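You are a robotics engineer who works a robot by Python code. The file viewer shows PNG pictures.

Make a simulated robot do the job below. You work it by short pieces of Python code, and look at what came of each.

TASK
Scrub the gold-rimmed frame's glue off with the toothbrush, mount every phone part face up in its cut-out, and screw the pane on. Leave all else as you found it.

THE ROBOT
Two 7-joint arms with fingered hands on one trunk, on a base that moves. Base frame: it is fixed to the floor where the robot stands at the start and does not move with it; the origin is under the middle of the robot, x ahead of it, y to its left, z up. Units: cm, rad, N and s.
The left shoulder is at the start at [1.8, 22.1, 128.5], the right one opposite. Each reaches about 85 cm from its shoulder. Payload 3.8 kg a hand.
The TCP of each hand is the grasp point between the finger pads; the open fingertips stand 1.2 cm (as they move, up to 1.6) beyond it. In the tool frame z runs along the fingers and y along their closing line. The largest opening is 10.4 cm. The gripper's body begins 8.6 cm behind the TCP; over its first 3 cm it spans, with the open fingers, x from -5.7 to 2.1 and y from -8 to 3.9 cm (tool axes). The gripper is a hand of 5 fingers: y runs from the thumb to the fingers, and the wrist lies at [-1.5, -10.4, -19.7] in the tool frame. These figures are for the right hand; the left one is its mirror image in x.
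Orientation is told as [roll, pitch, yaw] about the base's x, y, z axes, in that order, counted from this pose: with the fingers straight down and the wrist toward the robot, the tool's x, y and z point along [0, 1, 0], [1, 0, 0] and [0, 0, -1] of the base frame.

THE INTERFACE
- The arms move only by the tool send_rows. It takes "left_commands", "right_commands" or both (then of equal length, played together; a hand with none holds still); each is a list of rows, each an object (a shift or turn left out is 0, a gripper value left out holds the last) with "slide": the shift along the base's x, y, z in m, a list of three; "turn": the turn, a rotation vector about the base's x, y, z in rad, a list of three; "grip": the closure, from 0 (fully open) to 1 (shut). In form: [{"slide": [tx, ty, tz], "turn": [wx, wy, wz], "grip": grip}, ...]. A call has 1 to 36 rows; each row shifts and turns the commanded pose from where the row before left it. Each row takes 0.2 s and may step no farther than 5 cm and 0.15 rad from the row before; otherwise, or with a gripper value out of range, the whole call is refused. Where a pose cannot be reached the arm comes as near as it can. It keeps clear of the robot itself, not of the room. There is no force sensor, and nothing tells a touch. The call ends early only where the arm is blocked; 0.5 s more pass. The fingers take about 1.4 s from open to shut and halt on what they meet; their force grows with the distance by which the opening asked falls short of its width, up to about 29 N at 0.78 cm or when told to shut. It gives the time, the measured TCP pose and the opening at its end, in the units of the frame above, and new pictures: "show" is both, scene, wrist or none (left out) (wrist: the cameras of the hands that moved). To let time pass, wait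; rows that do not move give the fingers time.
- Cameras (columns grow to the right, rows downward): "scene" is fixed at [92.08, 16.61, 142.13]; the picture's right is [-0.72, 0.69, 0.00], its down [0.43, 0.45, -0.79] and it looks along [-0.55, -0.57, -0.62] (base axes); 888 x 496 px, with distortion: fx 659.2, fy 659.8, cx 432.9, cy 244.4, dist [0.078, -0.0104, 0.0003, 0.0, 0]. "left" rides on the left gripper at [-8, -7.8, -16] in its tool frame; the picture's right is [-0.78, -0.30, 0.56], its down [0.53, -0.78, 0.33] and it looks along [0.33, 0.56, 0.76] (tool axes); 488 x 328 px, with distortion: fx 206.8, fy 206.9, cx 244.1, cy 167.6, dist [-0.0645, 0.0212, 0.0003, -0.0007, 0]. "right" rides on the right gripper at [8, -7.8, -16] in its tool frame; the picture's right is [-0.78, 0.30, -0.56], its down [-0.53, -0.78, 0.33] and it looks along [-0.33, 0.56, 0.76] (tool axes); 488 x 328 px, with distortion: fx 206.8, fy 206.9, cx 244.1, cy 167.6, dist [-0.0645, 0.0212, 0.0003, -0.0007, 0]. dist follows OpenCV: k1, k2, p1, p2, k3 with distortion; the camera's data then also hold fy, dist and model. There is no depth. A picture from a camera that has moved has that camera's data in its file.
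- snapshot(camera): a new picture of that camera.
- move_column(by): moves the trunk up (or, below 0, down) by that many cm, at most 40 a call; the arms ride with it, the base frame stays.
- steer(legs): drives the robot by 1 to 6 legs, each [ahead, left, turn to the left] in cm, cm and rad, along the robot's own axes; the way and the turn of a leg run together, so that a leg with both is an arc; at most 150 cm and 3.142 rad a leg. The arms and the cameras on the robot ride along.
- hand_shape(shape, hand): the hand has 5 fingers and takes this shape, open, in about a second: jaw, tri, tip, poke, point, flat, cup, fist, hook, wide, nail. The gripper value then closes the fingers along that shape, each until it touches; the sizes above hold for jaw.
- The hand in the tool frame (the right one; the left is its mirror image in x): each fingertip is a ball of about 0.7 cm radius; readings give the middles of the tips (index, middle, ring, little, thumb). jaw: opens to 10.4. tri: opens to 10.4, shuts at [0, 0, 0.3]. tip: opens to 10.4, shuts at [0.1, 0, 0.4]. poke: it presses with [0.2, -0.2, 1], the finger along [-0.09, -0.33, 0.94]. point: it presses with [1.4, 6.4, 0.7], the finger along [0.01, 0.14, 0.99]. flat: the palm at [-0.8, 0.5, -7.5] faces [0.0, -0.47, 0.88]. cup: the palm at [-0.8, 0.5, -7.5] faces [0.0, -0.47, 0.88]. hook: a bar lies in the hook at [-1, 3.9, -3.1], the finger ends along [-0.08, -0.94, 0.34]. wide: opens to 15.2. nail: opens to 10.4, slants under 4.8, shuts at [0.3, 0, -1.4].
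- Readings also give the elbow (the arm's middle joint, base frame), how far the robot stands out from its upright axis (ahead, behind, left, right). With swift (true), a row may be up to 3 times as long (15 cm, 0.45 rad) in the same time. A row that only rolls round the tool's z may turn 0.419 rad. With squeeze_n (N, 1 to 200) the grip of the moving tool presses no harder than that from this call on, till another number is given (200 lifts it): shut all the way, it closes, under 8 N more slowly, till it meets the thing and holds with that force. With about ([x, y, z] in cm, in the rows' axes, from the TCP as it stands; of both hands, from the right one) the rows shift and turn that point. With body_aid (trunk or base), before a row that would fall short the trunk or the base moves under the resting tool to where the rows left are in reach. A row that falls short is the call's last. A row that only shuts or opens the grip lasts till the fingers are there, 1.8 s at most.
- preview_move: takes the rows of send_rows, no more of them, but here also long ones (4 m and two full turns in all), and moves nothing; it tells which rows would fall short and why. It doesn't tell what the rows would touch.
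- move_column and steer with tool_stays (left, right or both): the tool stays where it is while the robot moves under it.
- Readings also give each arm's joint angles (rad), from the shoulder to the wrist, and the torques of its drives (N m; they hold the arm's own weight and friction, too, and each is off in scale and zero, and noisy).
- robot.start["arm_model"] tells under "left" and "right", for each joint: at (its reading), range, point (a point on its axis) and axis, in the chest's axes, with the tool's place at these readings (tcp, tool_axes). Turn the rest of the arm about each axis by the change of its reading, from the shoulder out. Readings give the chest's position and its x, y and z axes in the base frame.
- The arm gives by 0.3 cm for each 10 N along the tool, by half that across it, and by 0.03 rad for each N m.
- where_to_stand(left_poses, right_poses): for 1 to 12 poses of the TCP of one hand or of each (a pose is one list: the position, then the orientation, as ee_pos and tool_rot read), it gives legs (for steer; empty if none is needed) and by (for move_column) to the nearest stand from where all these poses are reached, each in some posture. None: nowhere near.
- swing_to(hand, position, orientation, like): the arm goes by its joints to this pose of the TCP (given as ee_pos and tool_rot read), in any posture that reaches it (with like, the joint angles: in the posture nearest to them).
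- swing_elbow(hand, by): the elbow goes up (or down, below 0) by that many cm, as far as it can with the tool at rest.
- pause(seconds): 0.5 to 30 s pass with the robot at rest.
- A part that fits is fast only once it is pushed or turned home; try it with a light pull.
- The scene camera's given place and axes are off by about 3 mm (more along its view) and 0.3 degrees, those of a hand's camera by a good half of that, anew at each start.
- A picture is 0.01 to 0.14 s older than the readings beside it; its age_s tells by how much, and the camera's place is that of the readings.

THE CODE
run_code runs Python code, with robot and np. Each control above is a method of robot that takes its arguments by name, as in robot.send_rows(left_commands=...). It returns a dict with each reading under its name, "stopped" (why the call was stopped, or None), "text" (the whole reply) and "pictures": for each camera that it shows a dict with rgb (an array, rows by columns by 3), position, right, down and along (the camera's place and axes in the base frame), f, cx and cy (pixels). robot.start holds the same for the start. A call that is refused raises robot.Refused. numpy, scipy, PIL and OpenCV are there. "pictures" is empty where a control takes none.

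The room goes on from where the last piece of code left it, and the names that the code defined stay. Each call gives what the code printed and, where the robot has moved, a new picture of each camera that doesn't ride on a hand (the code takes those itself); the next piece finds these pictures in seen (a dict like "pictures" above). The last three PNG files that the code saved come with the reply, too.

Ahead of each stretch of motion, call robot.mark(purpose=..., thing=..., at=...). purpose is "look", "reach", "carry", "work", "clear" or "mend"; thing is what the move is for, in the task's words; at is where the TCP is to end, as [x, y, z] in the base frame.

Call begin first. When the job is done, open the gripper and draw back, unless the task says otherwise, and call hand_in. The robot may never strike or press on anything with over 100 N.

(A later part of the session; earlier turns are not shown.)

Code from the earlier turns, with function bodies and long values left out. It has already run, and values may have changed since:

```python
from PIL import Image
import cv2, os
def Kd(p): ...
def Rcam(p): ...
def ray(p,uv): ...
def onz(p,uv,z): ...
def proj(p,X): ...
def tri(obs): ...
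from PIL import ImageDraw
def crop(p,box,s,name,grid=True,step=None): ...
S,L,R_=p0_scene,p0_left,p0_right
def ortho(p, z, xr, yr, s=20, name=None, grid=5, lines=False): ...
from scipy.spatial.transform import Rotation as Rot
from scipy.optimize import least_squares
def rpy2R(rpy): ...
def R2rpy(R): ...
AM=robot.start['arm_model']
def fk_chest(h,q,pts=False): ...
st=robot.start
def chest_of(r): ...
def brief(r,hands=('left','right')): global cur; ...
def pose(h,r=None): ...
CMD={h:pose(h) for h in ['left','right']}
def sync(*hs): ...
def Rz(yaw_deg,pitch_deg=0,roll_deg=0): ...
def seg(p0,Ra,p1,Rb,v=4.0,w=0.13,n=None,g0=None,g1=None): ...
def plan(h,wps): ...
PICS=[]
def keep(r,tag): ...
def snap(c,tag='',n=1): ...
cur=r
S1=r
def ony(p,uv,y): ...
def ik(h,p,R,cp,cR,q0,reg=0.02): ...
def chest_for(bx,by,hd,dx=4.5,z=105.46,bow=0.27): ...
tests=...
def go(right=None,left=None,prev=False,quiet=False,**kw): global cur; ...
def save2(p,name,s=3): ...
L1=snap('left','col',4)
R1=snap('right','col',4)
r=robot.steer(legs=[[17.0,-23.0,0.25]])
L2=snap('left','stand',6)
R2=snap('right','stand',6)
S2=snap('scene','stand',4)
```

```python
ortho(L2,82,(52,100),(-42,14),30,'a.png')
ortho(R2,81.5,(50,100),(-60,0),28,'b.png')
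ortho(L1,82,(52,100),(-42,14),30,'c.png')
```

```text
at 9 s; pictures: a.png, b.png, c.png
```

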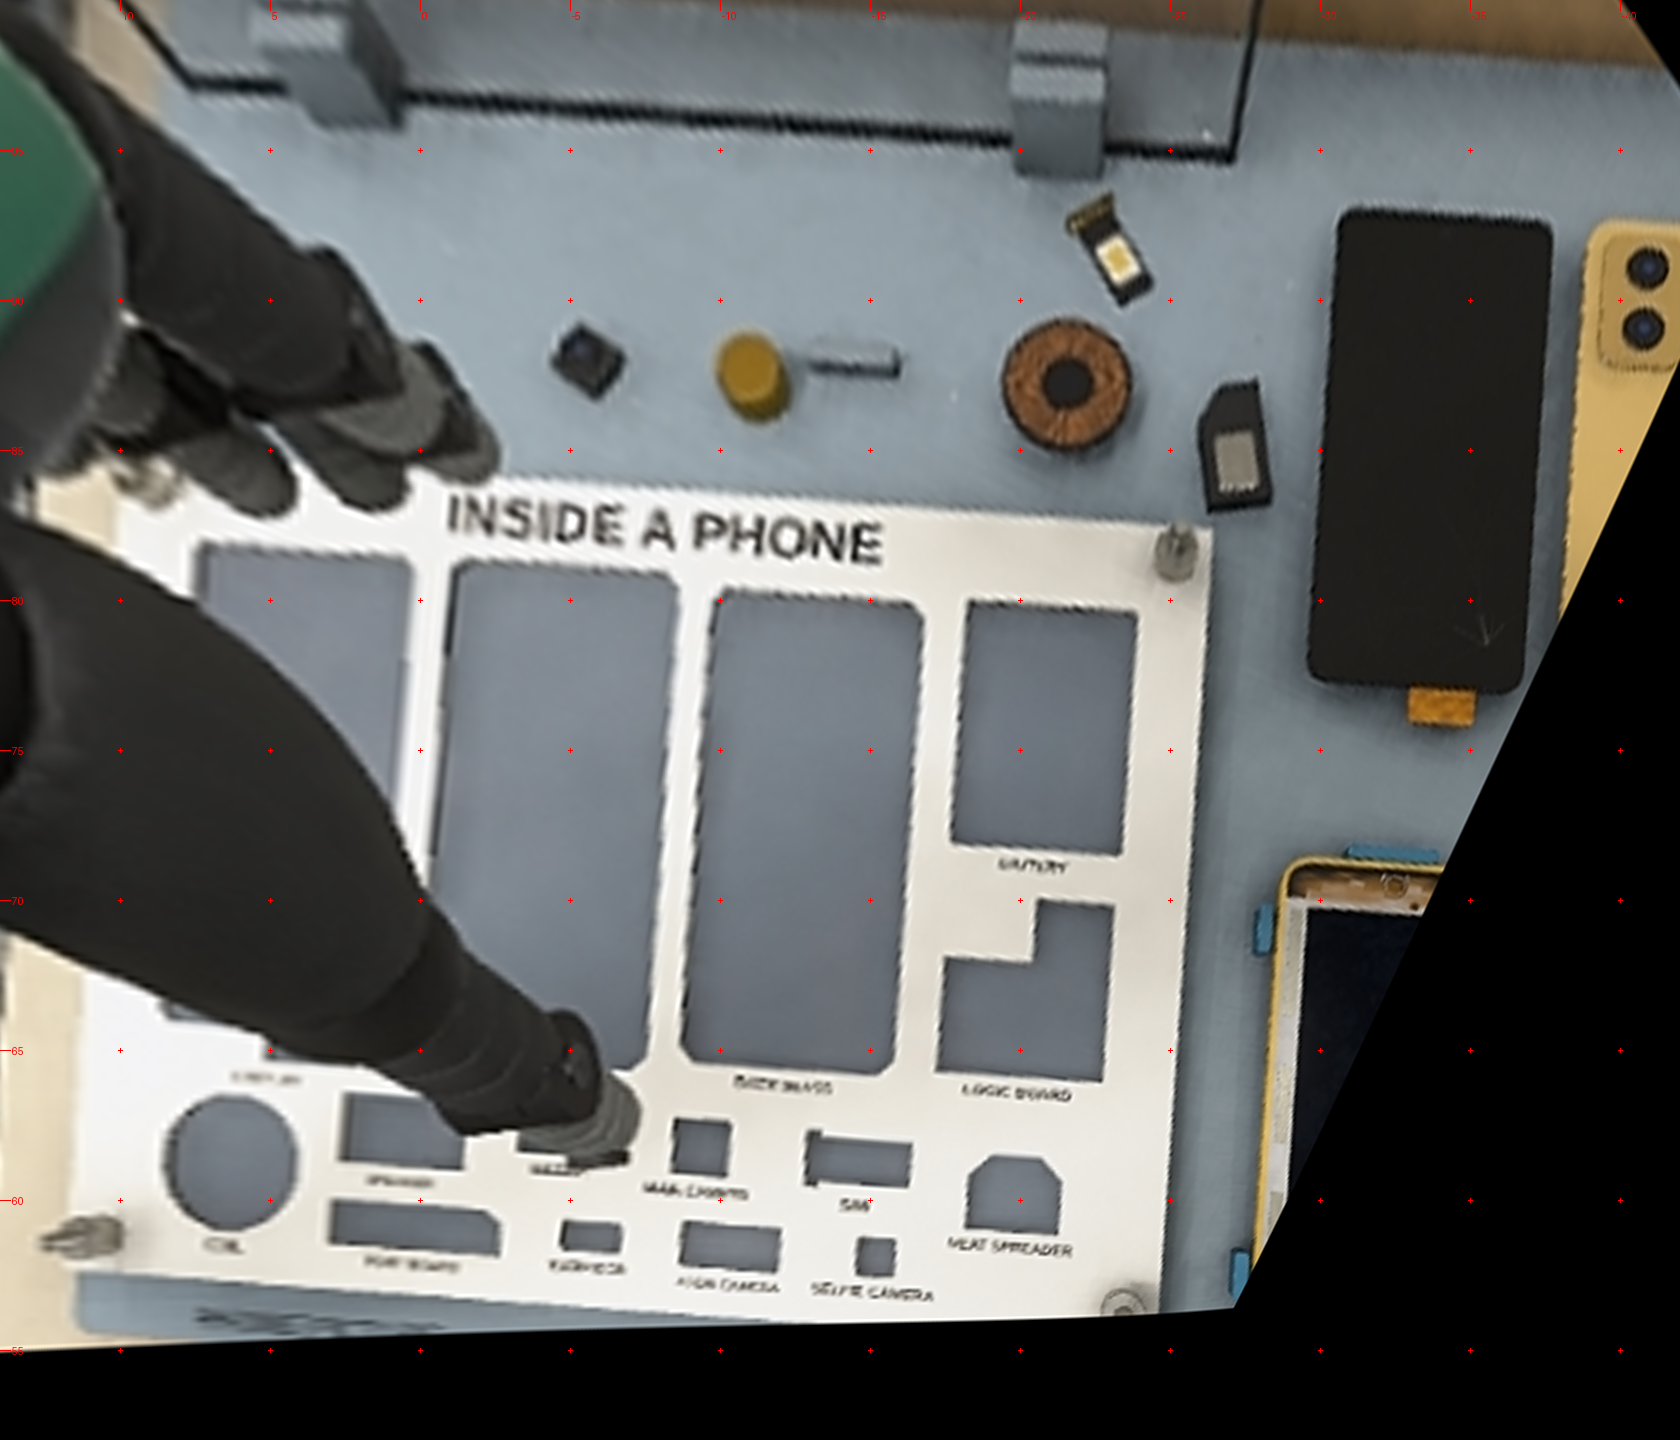

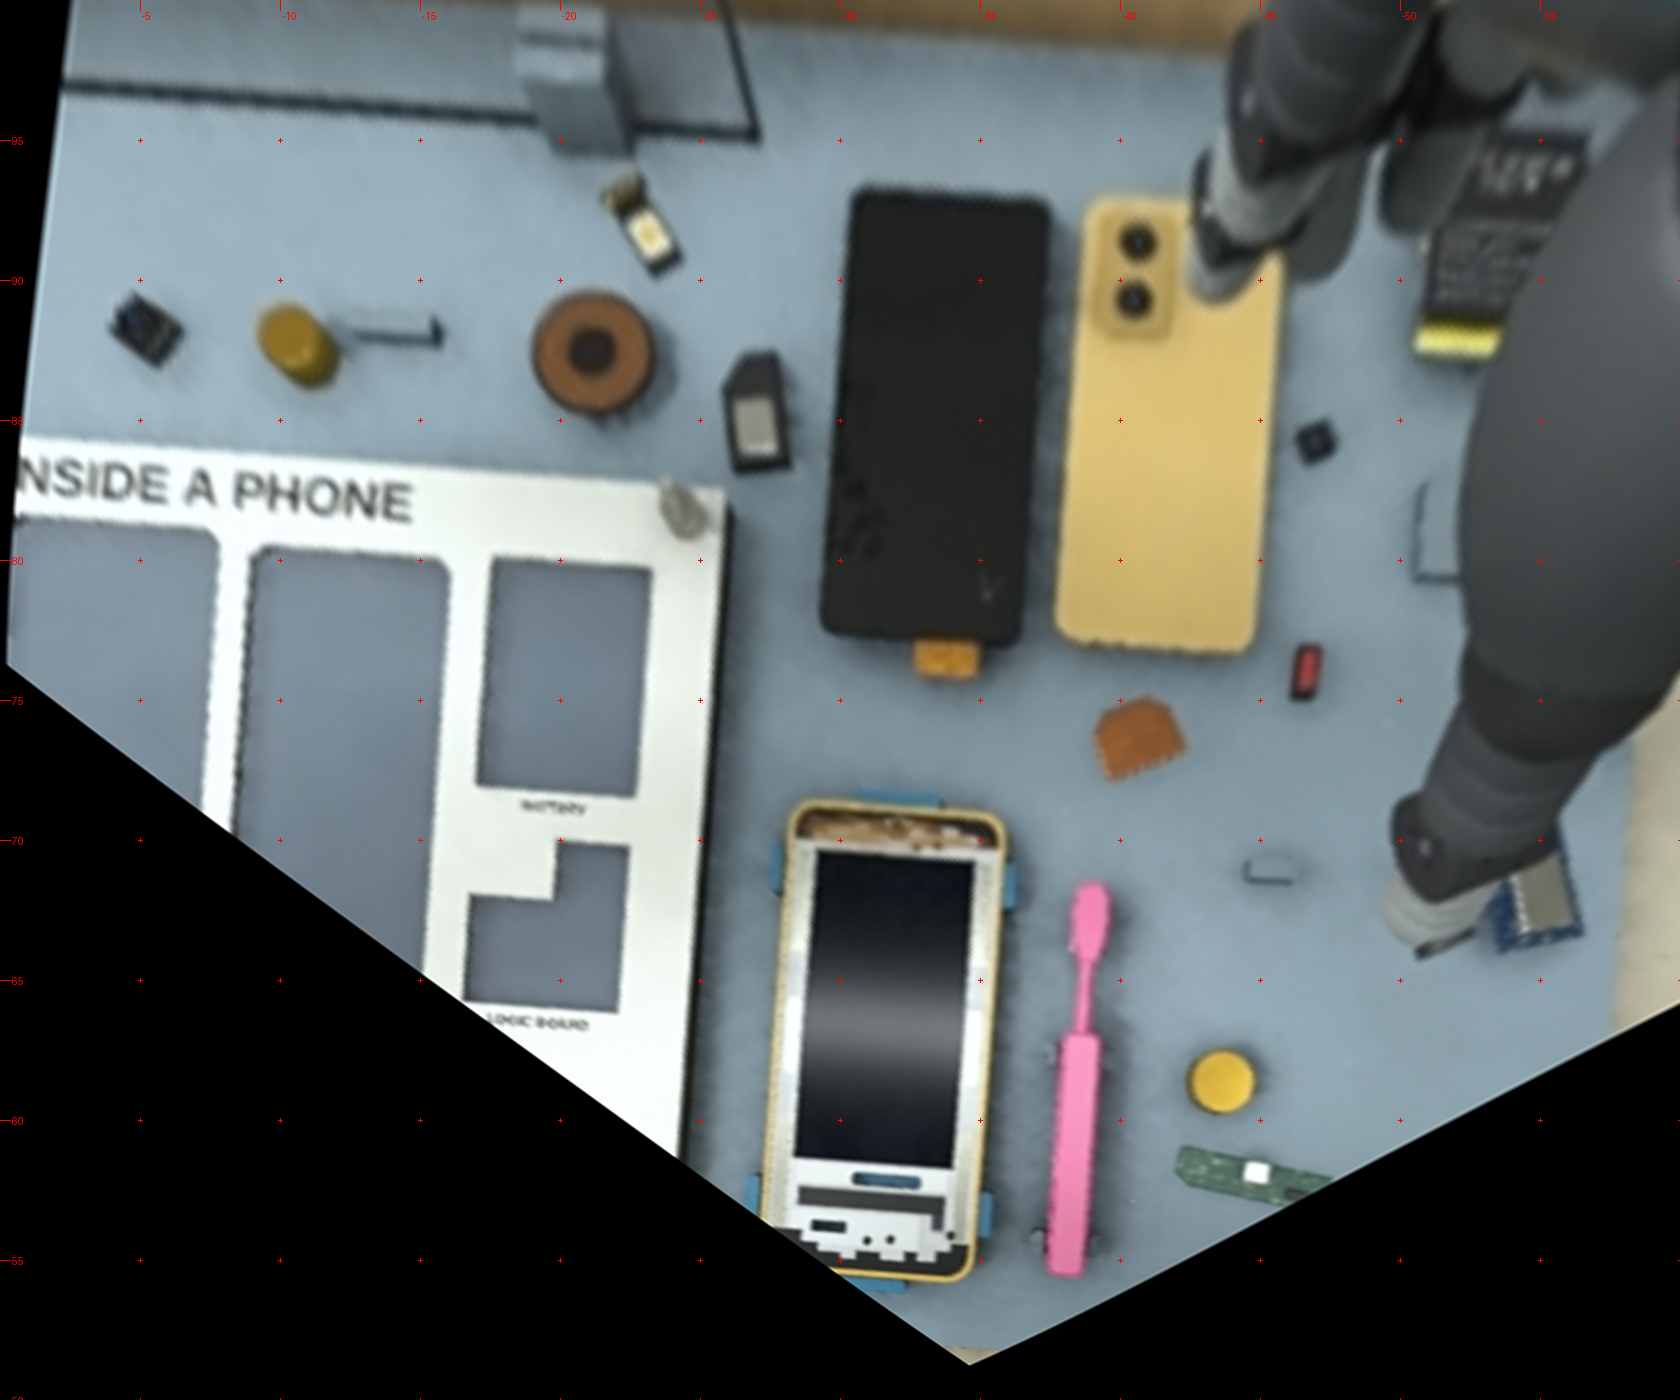

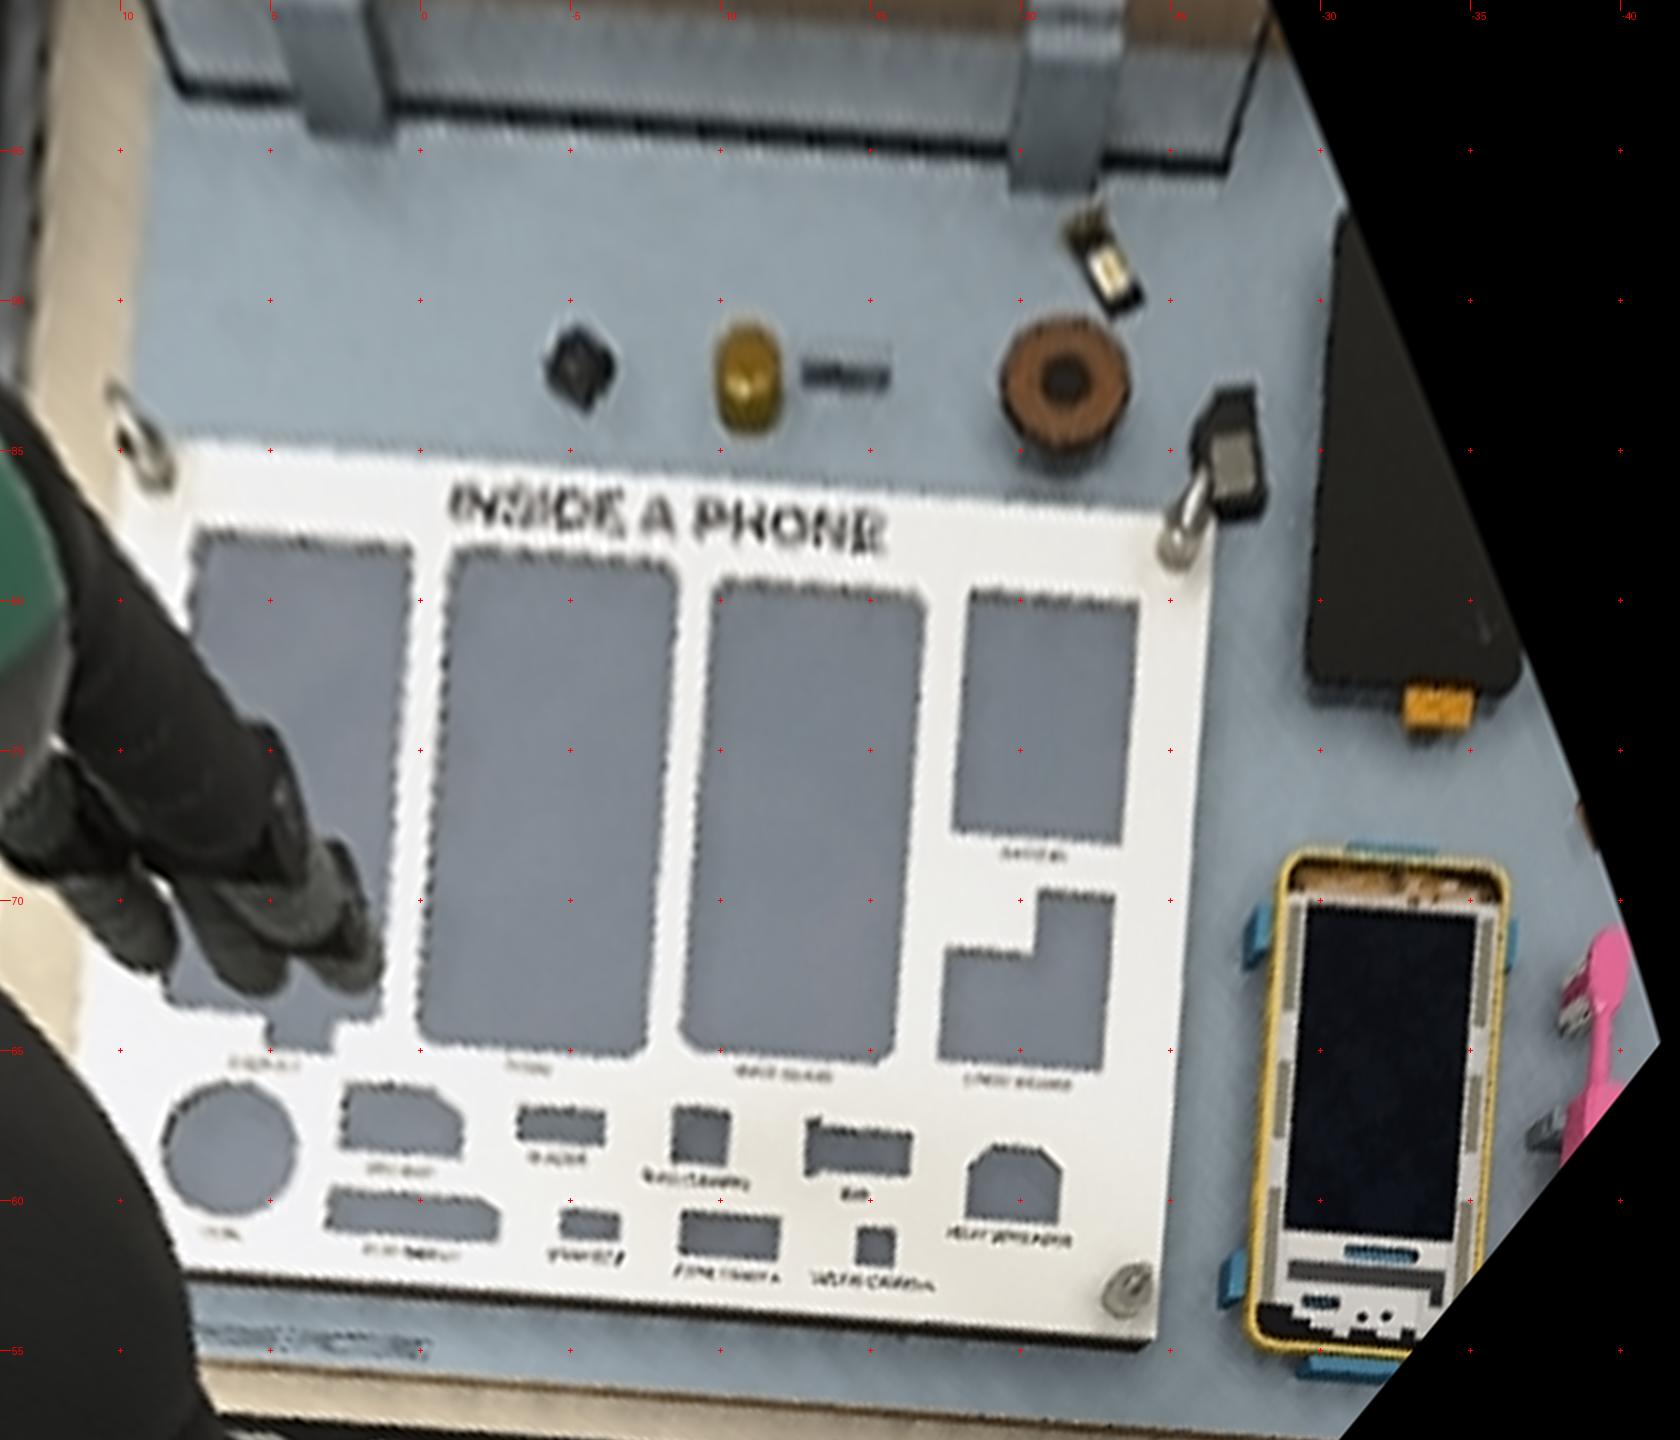

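```python
TH=np.radians(-3.75);B0=np.array([56.5,-23.2])
def b2w(uv,z=None,th=None):
    th=TH if th is None else th
    uv=np.array(uv,float);c,s=np.cos(th),np.sin(th)
    xy=np.stack([B0[0]+c*uv[...,0]-s*uv[...,1],B0[1]+s*uv[...,0]+c*uv[...,1]],-1)
    return xy if z is None else np.concatenate([xy,np.broadcast_to(np.asarray(z,float),xy.shape[:-1])[...,None]],-1)
def w2b(xy,th=None):
    th=TH if th is None else th
    d=np.array(xy,float)[...,:2]-B0;c,s=np.cos(th),np.sin(th)
    return np.stack([c*d[...,0]+s*d[...,1],-s*d[...,0]+c*d[...,1]],-1)
def bortho(p,z,ur,vr,s=30,name=None,grid=2,polys=None,arr=False):
    H=int((ur[1]-ur[0])*s);W=int((vr[1]-vr[0])*s)
    us=ur[1]-(np.arange(H)+.5)/s; vs=vr[1]-(np.arange(W)+.5)/s
    U,V=np.meshgrid(us,vs,indexing='ij')
    uv=proj(p,b2w(np.c_[U.ravel(),V.ravel()],z)).reshape(H,W,2).astype(np.float32)
    o=cv2.remap(p['rgb'],uv[...,0],uv[...,1],cv2.INTER_CUBIC)
    if arr: return o
    im=Image.fromarray(o);d=ImageDraw.Draw(im)
    if grid:
        for x in np.arange(np.ceil(ur[0]/grid)*grid,ur[1],grid):
            v=(ur[1]-x)*s; d.line([(0,v),(10,v)],fill=(255,0,0)); d.text((12,v-5),f'{x:g}',fill=(255,0,0))
            for y in np.arange(np.ceil(vr[0]/grid)*grid,vr[1],grid):
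                u=(vr[1]-y)*s; d.line([(u-2,v),(u+2,v)],fill=(255,0,0)); d.line([(u,v-2),(u,v+2)],fill=(255,0,0))
        for y in np.arange(np.ceil(vr[0]/grid)*grid,vr[1],grid):
            u=(vr[1]-y)*s; d.line([(u,0),(u,10)],fill=(255,0,0)); d.text((u+2,10),f'{y:g}',fill=(255,0,0))
    for P in polys or []:
        col=(0,255,0)
        if isinstance(P,tuple): P,col=P
        P=np.array(P);q=[((vr[1]-b)*s,(ur[1]-a)*s) for a,b in P];d.line(q+q[:1],fill=col)
    if name: im.save(name)
    return im
bortho(L2,82,(-2,28),(-3,36),45,'a.png',grid=1);bortho(L1,82,(-2,28),(-3,36),45,'b.png',grid=1);
```

```text
at 9 s; pictures: a.png, b.png
```

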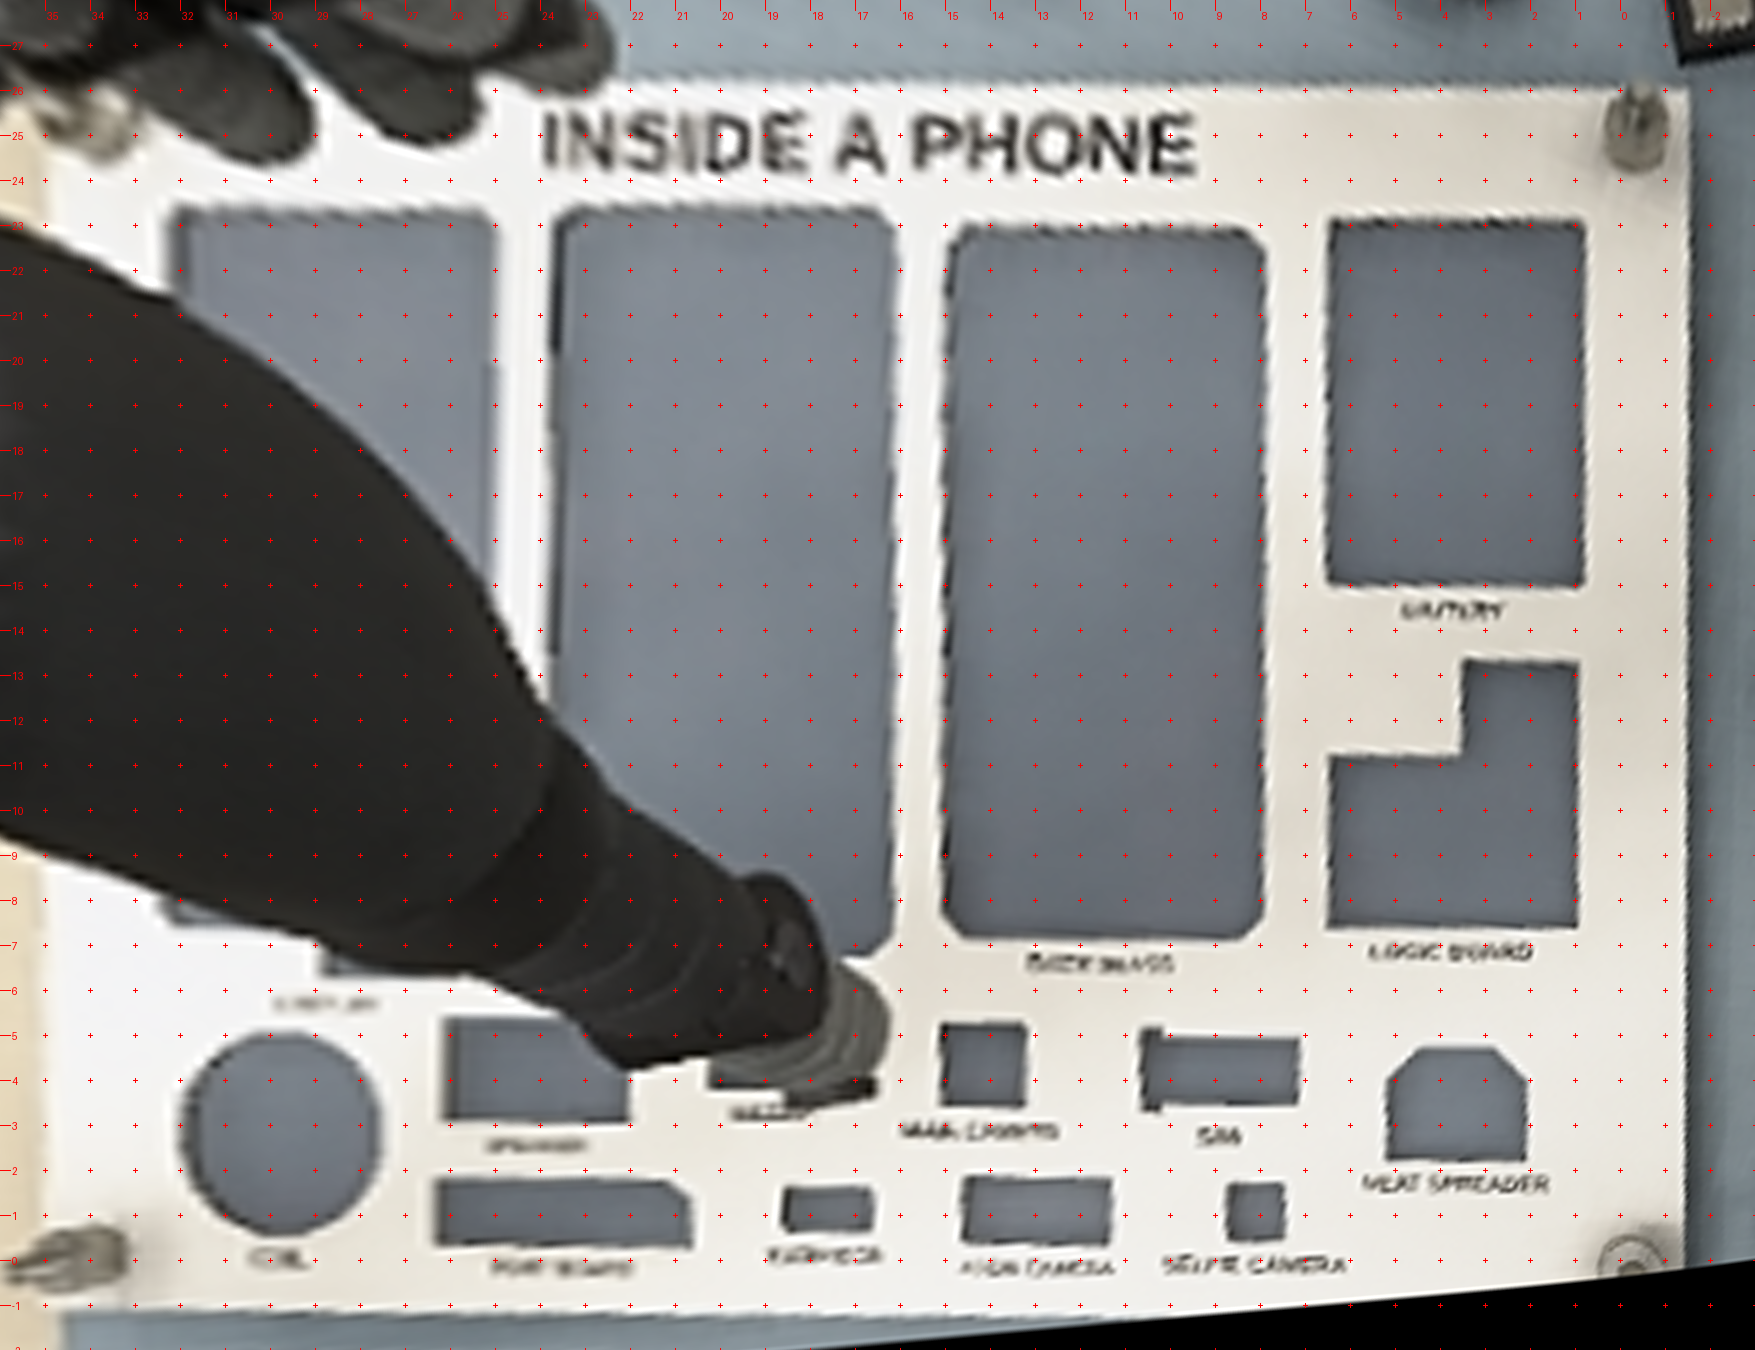

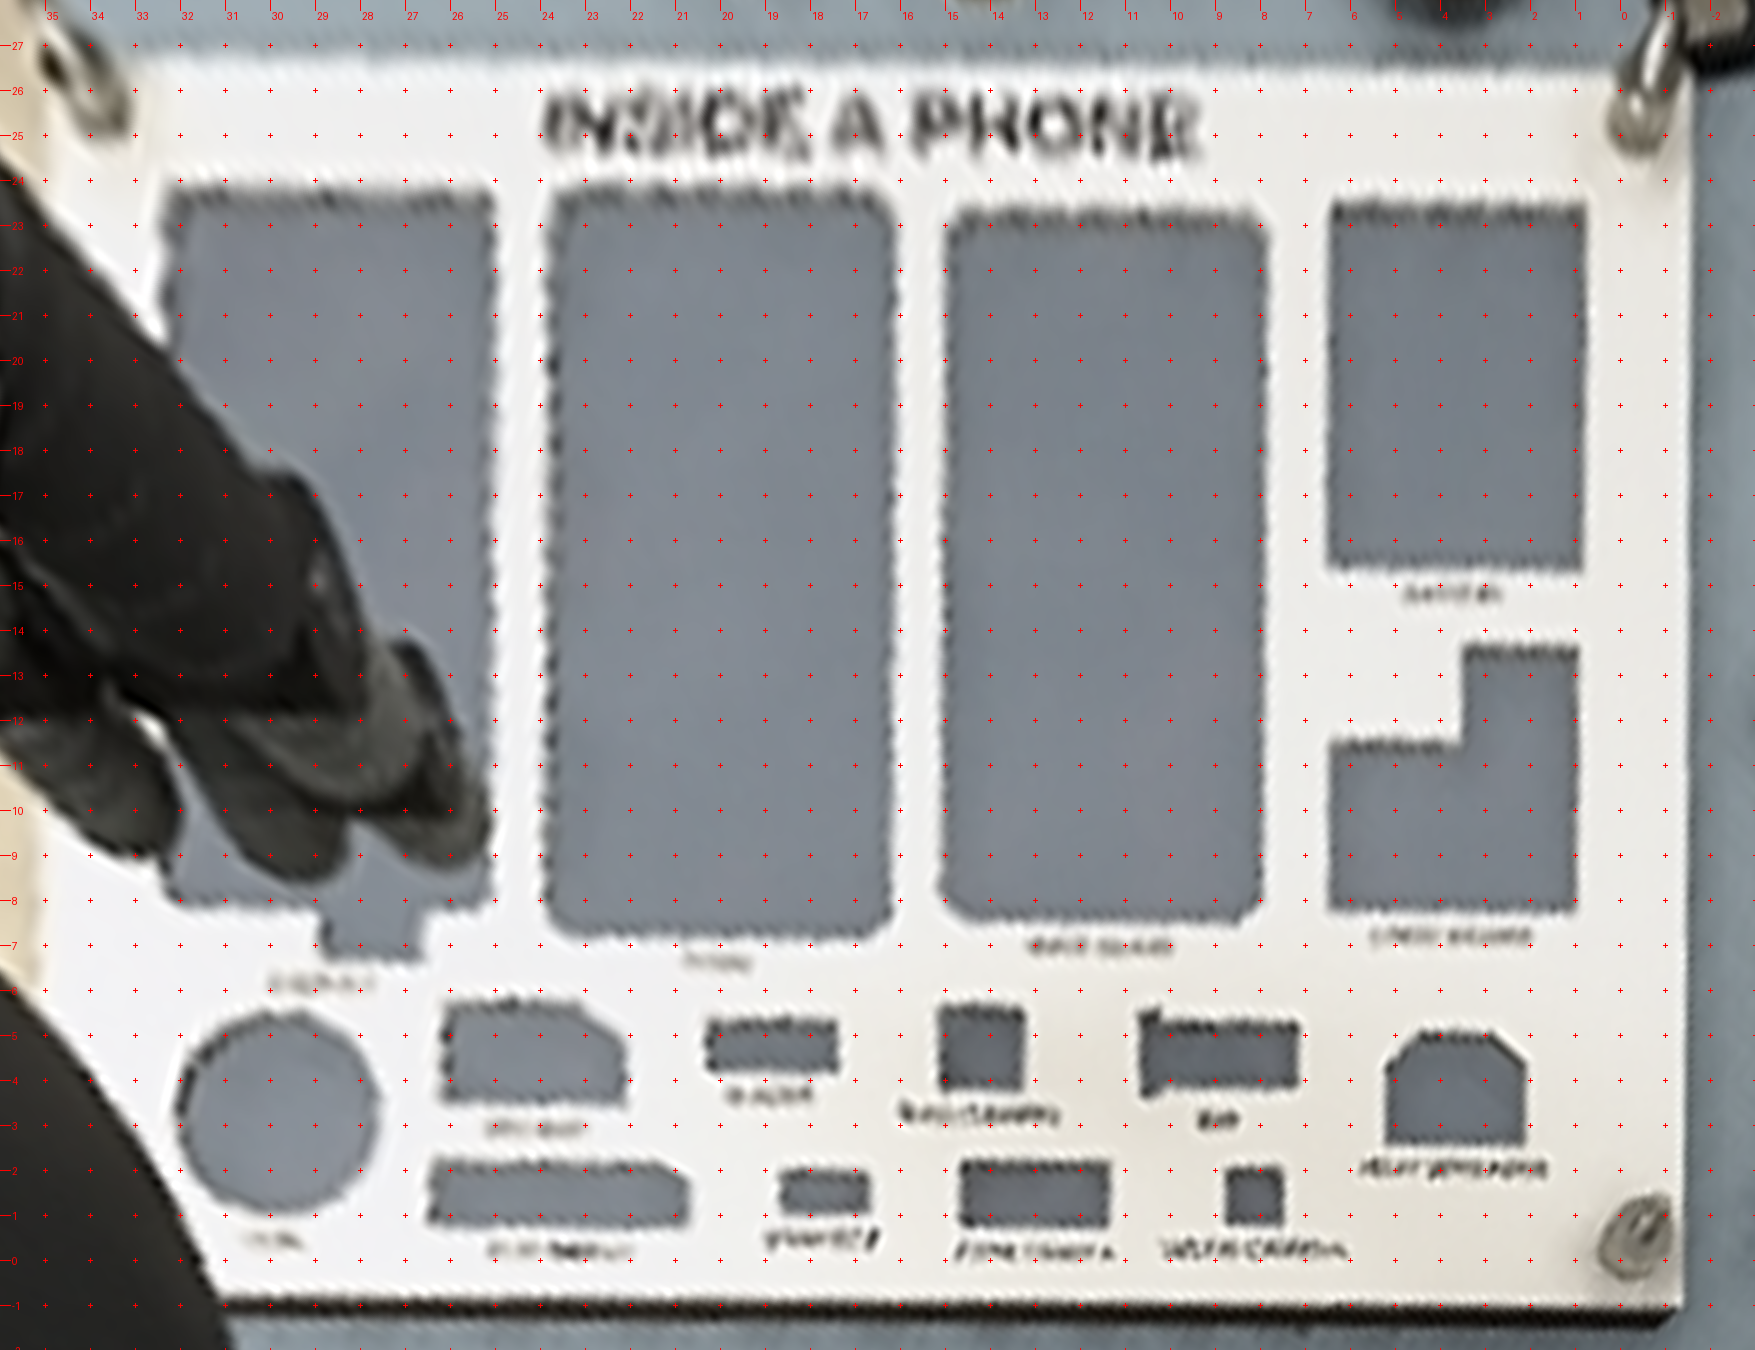

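```python
from scipy import ndimage as ndi
from scipy.sparse import lil_matrix
def rect(u0,u1,v0,v1): return [(u0,v0),(u1,v0),(u1,v1),(u0,v1)]
# edges: (cutout, axis(0:u const,1:v const), value, from, to, inward sign)
EDG=[]
def addrect(n,u0,u1,v0,v1,m=0.25,tr={}):
    EDG.append([n,0,u0,*tr.get('u0',(v0+m,v1-m)),1]);EDG.append([n,0,u1,*tr.get('u1',(v0+m,v1-m)),-1])
    EDG.append([n,1,v0,*tr.get('v0',(u0+m,u1-m)),1]);EDG.append([n,1,v1,*tr.get('v1',(u0+m,u1-m)),-1])
addrect('battery',15,23.2,.8,6.5,.4)
addrect('logic',7.4,13.35,.95,6.5,.4,dict(u1=(1.3,3.1),v1=(7.8,10.9)))
EDG+=[['logic',0,11.25,3.9,6.1,-1],['logic',1,3.5,11.6,13,-1]]
addrect('glass',7.15,23,7.9,15.05,1.0)
addrect('frame',6.75,23.5,16.1,23.85,1.0)
addrect('display',7.45,23.45,25.05,32.35,.8,dict(u0=(29.3,31.8)))
EDG+=[['display',0,6.3,27,28.6,1],['display',1,26.65,6.6,7.15,1],['display',1,28.9,6.6,7.15,-1]]
addrect('coil',2.8-2.27,2.8+2.27,29.8-2.27,29.8+2.27,2.0)
addrect('speaker',3.05,5.45,22.05,26.15,.35,dict(u1=(23.5,25.8),v0=(3.35,4.2)))
addrect('port',.3,1.85,20.65,26.35,.35,dict(u1=(21.7,26),v0=(.6,1.15)))
addrect('buzzer',3.8,5.05,17.4,20.3,.35)
addrect('ear',.6,1.65,16.65,18.65,.33)
addrect('main',3.4,5.25,13.2,15.1,.35)
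addrect('zoom',.33,1.87,11.3,14.65,.35)
addrect('sim',3.45,4.95,7.15,10.7,.35,dict(u0=(7.5,9.8),u1=(7.5,9.8)))
addrect('selfie',.42,1.72,7.45,8.75,.35)
addrect('heat',2.2,4.75,2.1,5.2,.35,dict(u1=(3.1,4.2),v0=(2.55,3.7),v1=(2.55,3.7)))
ZB=82.0
CAL={c:np.zeros(6) for c in ('scene','left','right')}
STAND={0:np.zeros(3),1:np.zeros(3)};STANDNOW=1
for p in PICS: p['stand']=0 if p['tag'] in('start','col') else 1
def corr(p,cal=None,stand=None,own=None):
    cal=CAL[p['cam']] if cal is None else cal
    R=Rcam(p).T;o=np.array(p['position'],float)
    o=o+R@cal[:3];R=R@Rot.from_rotvec(cal[3:]).as_matrix()
    if p['cam']!='scene':
        s=STAND[p.get('stand',STANDNOW)] if stand is None else stand
        Q=Rot.from_rotvec([0,0,s[2]]).as_matrix();c=np.array([20,-20,0.])
        o=Q@(o-c)+c+[s[0],s[1],0];R=Q@R
    own=p.get('own') if own is None else own
    if own is not None:
        c=p['tcp'][0] if 'tcp' in p else o
        Q=Rot.from_rotvec(own[3:]).as_matrix();o=Q@(o-c)+c+own[:3];R=Q@R
    q=dict(p);q['position']=o;q['right'],q['down'],q['along']=R.T
    return q
def lin(p):
    g=(p['rgb'].astype(np.float32)/255)
    return g.mean(2)
def meas_edges(p,names=None,rng=2.5,step=0.25,q=None):
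    q=q or corr(p);g=ndi.spline_filter(lin(p),3);H,W=g.shape;out=[]
    ts=np.arange(-rng-2,rng+2.01,.25)
    for k,(n,ax,val,a,b,sg) in enumerate(EDG):
        if names is not None and n not in names: continue
        s=np.linspace(a,b,max(2,min(14,int((b-a)/step)+1)))
        P=np.zeros((len(s),2));P[:,ax]=val;P[:,1-ax]=s
        e=np.zeros(2);e[1-ax]=.05;i=np.zeros(2);i[ax]=.05*sg
        uv=proj(q,b2w(P,ZB));ut=proj(q,b2w(P+e,ZB))-uv;ui=proj(q,b2w(P+i,ZB))-uv
        for j in range(len(s)):
            if not(6<uv[j,0]<W-6 and 6<uv[j,1]<H-6): continue
            t=ut[j]/np.linalg.norm(ut[j]);nn=np.array([-t[1],t[0]]);nn*=np.sign(nn@ui[j]);sc=nn@ui[j]/.05
            if sc<2.5: continue
            pr=np.mean([ndi.map_coordinates(g,((uv[j]+t*w)[None]+ts[:,None]*nn)[:,::-1].T,order=3,prefilter=False) for w in(-.5,0,.5)],0)
            d=pr[:-1]-pr[1:];m=8+np.argmax(d[8:-8])
            hi=pr[max(m-8,0):m-4].mean();lo=pr[m+5:m+9].mean()
            if hi<.62 or lo<.25 or lo>.68 or hi-lo<.2: continue
            w=np.clip(d[m-5:m+6],0,None)**2;tt=((ts[:-1]+.125)[m-5:m+6]*w).sum()/w.sum()
            out.append((k,*(uv[j]+tt*nn),sc))
    return np.array(out).reshape(-1,4)
BIAS={'scene':0,'left':0,'right':0}
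def BA(ps,fixedges=False,own_sig=(0.02,0.0008),verbose=True):
    global ZB,TH
    cams=['scene','left','right'];nE=len(EDG);sts=[s for s in STAND if s!=STANDNOW]
    x0=np.r_[ZB,TH,np.concatenate([CAL[c] for c in cams]),[BIAS[c] for c in cams],np.concatenate([STAND[s] for s in sts]),[e[2] for e in EDG],np.concatenate([p.get('own',np.zeros(6)) for p in ps])]
    iS=23;iE=iS+3*len(sts);iO=iE+nE
    ax=np.array([e[1] for e in EDG]);sg=np.array([e[5] for e in EDG]);E0=np.array([e[2] for e in EDG])
    for p in ps:
        K,d=Kd(p);n=cv2.undistortPointsIter(p['E'][:,1:3].reshape(-1,1,2).copy(),K,d,None,None,(3,50,1e-9)).reshape(-1,2);p['En']=np.c_[n,np.ones(len(n))]
    def one(x,i):
        p=ps[i];ci=cams.index(p['cam']);s=x[iS+3*sts.index(p['stand']):][:3] if p['stand'] in sts else np.zeros(3)
        q=corr(p,x[2+6*ci:8+6*ci],s,x[iO+6*i:iO+6*i+6]);v=p['En']@np.array([q['right'],q['down'],q['along']]);o=q['position']
        b=w2b(o+v*((x[0]-o[2])/v[:,2])[:,None],x[1]);k=p['E'][:,0].astype(int)
        return ((b[np.arange(len(k)),ax[k]]-x[iE+k])*sg[k]*p['E'][:,3]-x[20+ci])/0.35
    def f(x):
        r=[np.arcsinh(one(x,i)) for i in range(len(ps))]
        r+=[x[2:8]/[.5,.5,.7,.005,.005,.005],x[8:14]/[.17,.17,.17,.003,.003,.003],x[14:20]/[.17,.17,.17,.003,.003,.003],x[20:23]/.3,x[iS:iE]/np.tile([.5,.5,.01],len(sts)),(x[iE:iO]-E0)/(.002 if fixedges else 1.)]
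        r.append(x[iO:]/np.tile([own_sig[0]]*3+[own_sig[1]]*3,len(ps)))
        return np.concatenate(r)
    nr=len(f(x0));Sp=lil_matrix((nr,len(x0)),dtype=int);a=0
    for i,p in enumerate(ps):
        m=len(p['E']);ci=cams.index(p['cam']);cols=[0,1,20+ci]+list(range(2+6*ci,8+6*ci))+list(range(iO+6*i,iO+6*i+6))
        if p['stand'] in sts: cols+=list(range(iS+3*sts.index(p['stand']),iS+3*sts.index(p['stand'])+3))
        Sp[a:a+m,cols]=1;Sp[np.arange(a,a+m),iE+p['E'][:,0].astype(int)]=1;a+=m
    Sp[np.arange(a,nr),np.arange(2,len(x0))]=1
    from scipy.optimize._numdiff import approx_derivative,group_columns
    Sp=Sp.tocsr();grp=group_columns(Sp)
    jac=lambda x:approx_derivative(f,x,method='2-point',abs_step=1e-6,sparsity=(Sp,grp)).toarray()
    x=x0.copy()
    for it in range(12):
        J=jac(x);r=f(x);Hh=J.T@J;dx=-np.linalg.solve(Hh+1e-9*np.eye(len(x)),J.T@r)
        al=1
        while (f(x+al*dx)**2).sum()>(r**2).sum() and al>.01: al/=2
        x=x+al*dx
        if np.abs(al*dx).max()<2e-4: break
    sd=np.sqrt(np.diag(np.linalg.inv(Hh)))
    ZB,TH=x[0],x[1]
    for i,c in enumerate(cams): CAL[c]=x[2+6*i:8+6*i].copy();BIAS[c]=x[20+i]
    for i,s in enumerate(sts): STAND[s]=x[iS+3*i:iS+3*i+3].copy()
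    for k in range(nE): EDG[k][2]=x[iE+k]
    for i,p in enumerate(ps): p['own']=x[iO+6*i:iO+6*i+6].copy()
    if verbose:
        print('ZB %.3f+-%.3f TH %.3f'%(ZB,sd[0],np.degrees(TH)),'bias',{c:round(float(b),2) for c,b in BIAS.items()},'stand',STAND)
        for i,c in enumerate(cams): print(c,CAL[c][:3],np.degrees(CAL[c][3:]),'sd',sd[2+6*i:5+6*i])
        for i,p in enumerate(ps): print(p['cam'],p['tag'],len(p['E']),'rms px %.2f'%(.35*1.48*np.median(np.abs(one(x,i)))),p['own'][:3],np.degrees(p['own'][3:]))
BAP=[PICS[0],L1,R1,L2,R2,PICS[2]]
for it,rg in enumerate([4,2.5,1.5]):
    for p in BAP: p['E']=meas_edges(p,rng=rg)
    BA(BAP,verbose=it==2)
def cutouts():
    D={}
    for e in EDG: D.setdefault(e[0],[]).append(e[2])
    return D
for n,v in cutouts().items(): print(n,np.round(v,2),'size %.2f x %.2f'%(v[1]-v[0],v[3]-v[2]))
```

```text
ZB 82.344+-0.164 TH -4.313 bias {'scene': 0.3, 'left': 0.12, 'right': 0.22} stand {0: array([-0.121, -0.046,  0.002]), 1: array([0., 0., 0.])}
scene [-0.257 -0.28  -0.096] [0.234 0.188 0.048] sd [0.212 0.174 0.213]
left [-0.12   0.12   0.066] [0.09  0.075 0.165] sd [0.109 0.104 0.111]
right [0.132 0.063 0.084] [-0.016 -0.127  0.174] sd [0.112 0.112 0.112]
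scene start 248 rms px 0.06 [ 0. -0.  0.] [-0.002  0.006 -0.004]
left col 513 rms px 0.10 [ 0.004 -0.022 -0.011] [-0.046  0.014  0.013]
right col 429 rms px 0.07 [-0.013  0.04  -0.004] [0.071 0.041 0.079]
left stand 459 rms px 0.12 [-0.01   0.023  0.011] [ 0.046 -0.001 -0.029]
right stand 172 rms px 0.09 [ 0.011 -0.022 -0.007] [-0.037 -0.011  0.008]
right start 236 rms px 0.09 [ 0.009 -0.019  0.01 ] [-0.016 -0.037 -0.093]
battery [14.7  22.83  1.1   6.84] size 8.14 x 5.74
logic [ 7.19 13.13  1.2   6.73 11.03  3.83] size 5.93 x 5.53
glass [ 6.89 22.64  8.1  15.24] size 15.75 x 7.14
frame [ 6.48 23.07 16.24 23.94] size 16.59 x 7.70
display [ 7.05 22.94 25.03 32.37  5.94 26.45 28.86] size 15.89 x 7.34
coil [ 0.29  4.82 27.46 31.97] size 4.53 x 4.51
speaker [ 2.8   5.16 22.03 26.17] size 2.36 x 4.14
port [ 0.09  1.63 20.62 26.36] size 1.54 x 5.74
buzzer [ 3.56  4.78 17.41 20.35] size 1.23 x 2.94
ear [ 0.44  1.48 16.66 18.7 ] size 1.04 x 2.04
main [ 3.2   5.12 13.3  15.24] size 1.93 x 1.94
zoom [ 0.18  1.72 11.39 14.74] size 1.54 x 3.35
sim [ 3.28  4.82  7.29 10.84] size 1.55 x 3.55
selfie [0.29 1.62 7.59 8.93] size 1.34 x 1.35
heat [2.08 4.63 2.29 5.42] size 2.54 x 3.13
at 9 s; pictures: none, as the robot has not moved
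```

```python
S0=PICS[0]
def multi(ps,z,ur,vr,s,name,grid=1,polys=None,ncol=None):
    ims=[bortho(corr(p),z,ur,vr,s,None,grid,polys) for p in ps]
    ncol=ncol or len(ims);nr=-(-len(ims)//ncol);w,h=ims[0].size
    o=Image.new('RGB',((w+6)*ncol,(h+6)*nr))
    for i,im in enumerate(ims): o.paste(im,((w+6)*(i%ncol),(h+6)*(i//ncol)))
    o.save(name)
multi([S2,R2,L1],82.0,(-3,17),(-19,-2),36,'a.png')
crop(R2,(0,150,180,328),8,'b.png')
crop(S2,(245,285,410,420),10,'c.png')
```

```text
at 9 s; pictures: a.png, b.png, c.png
```

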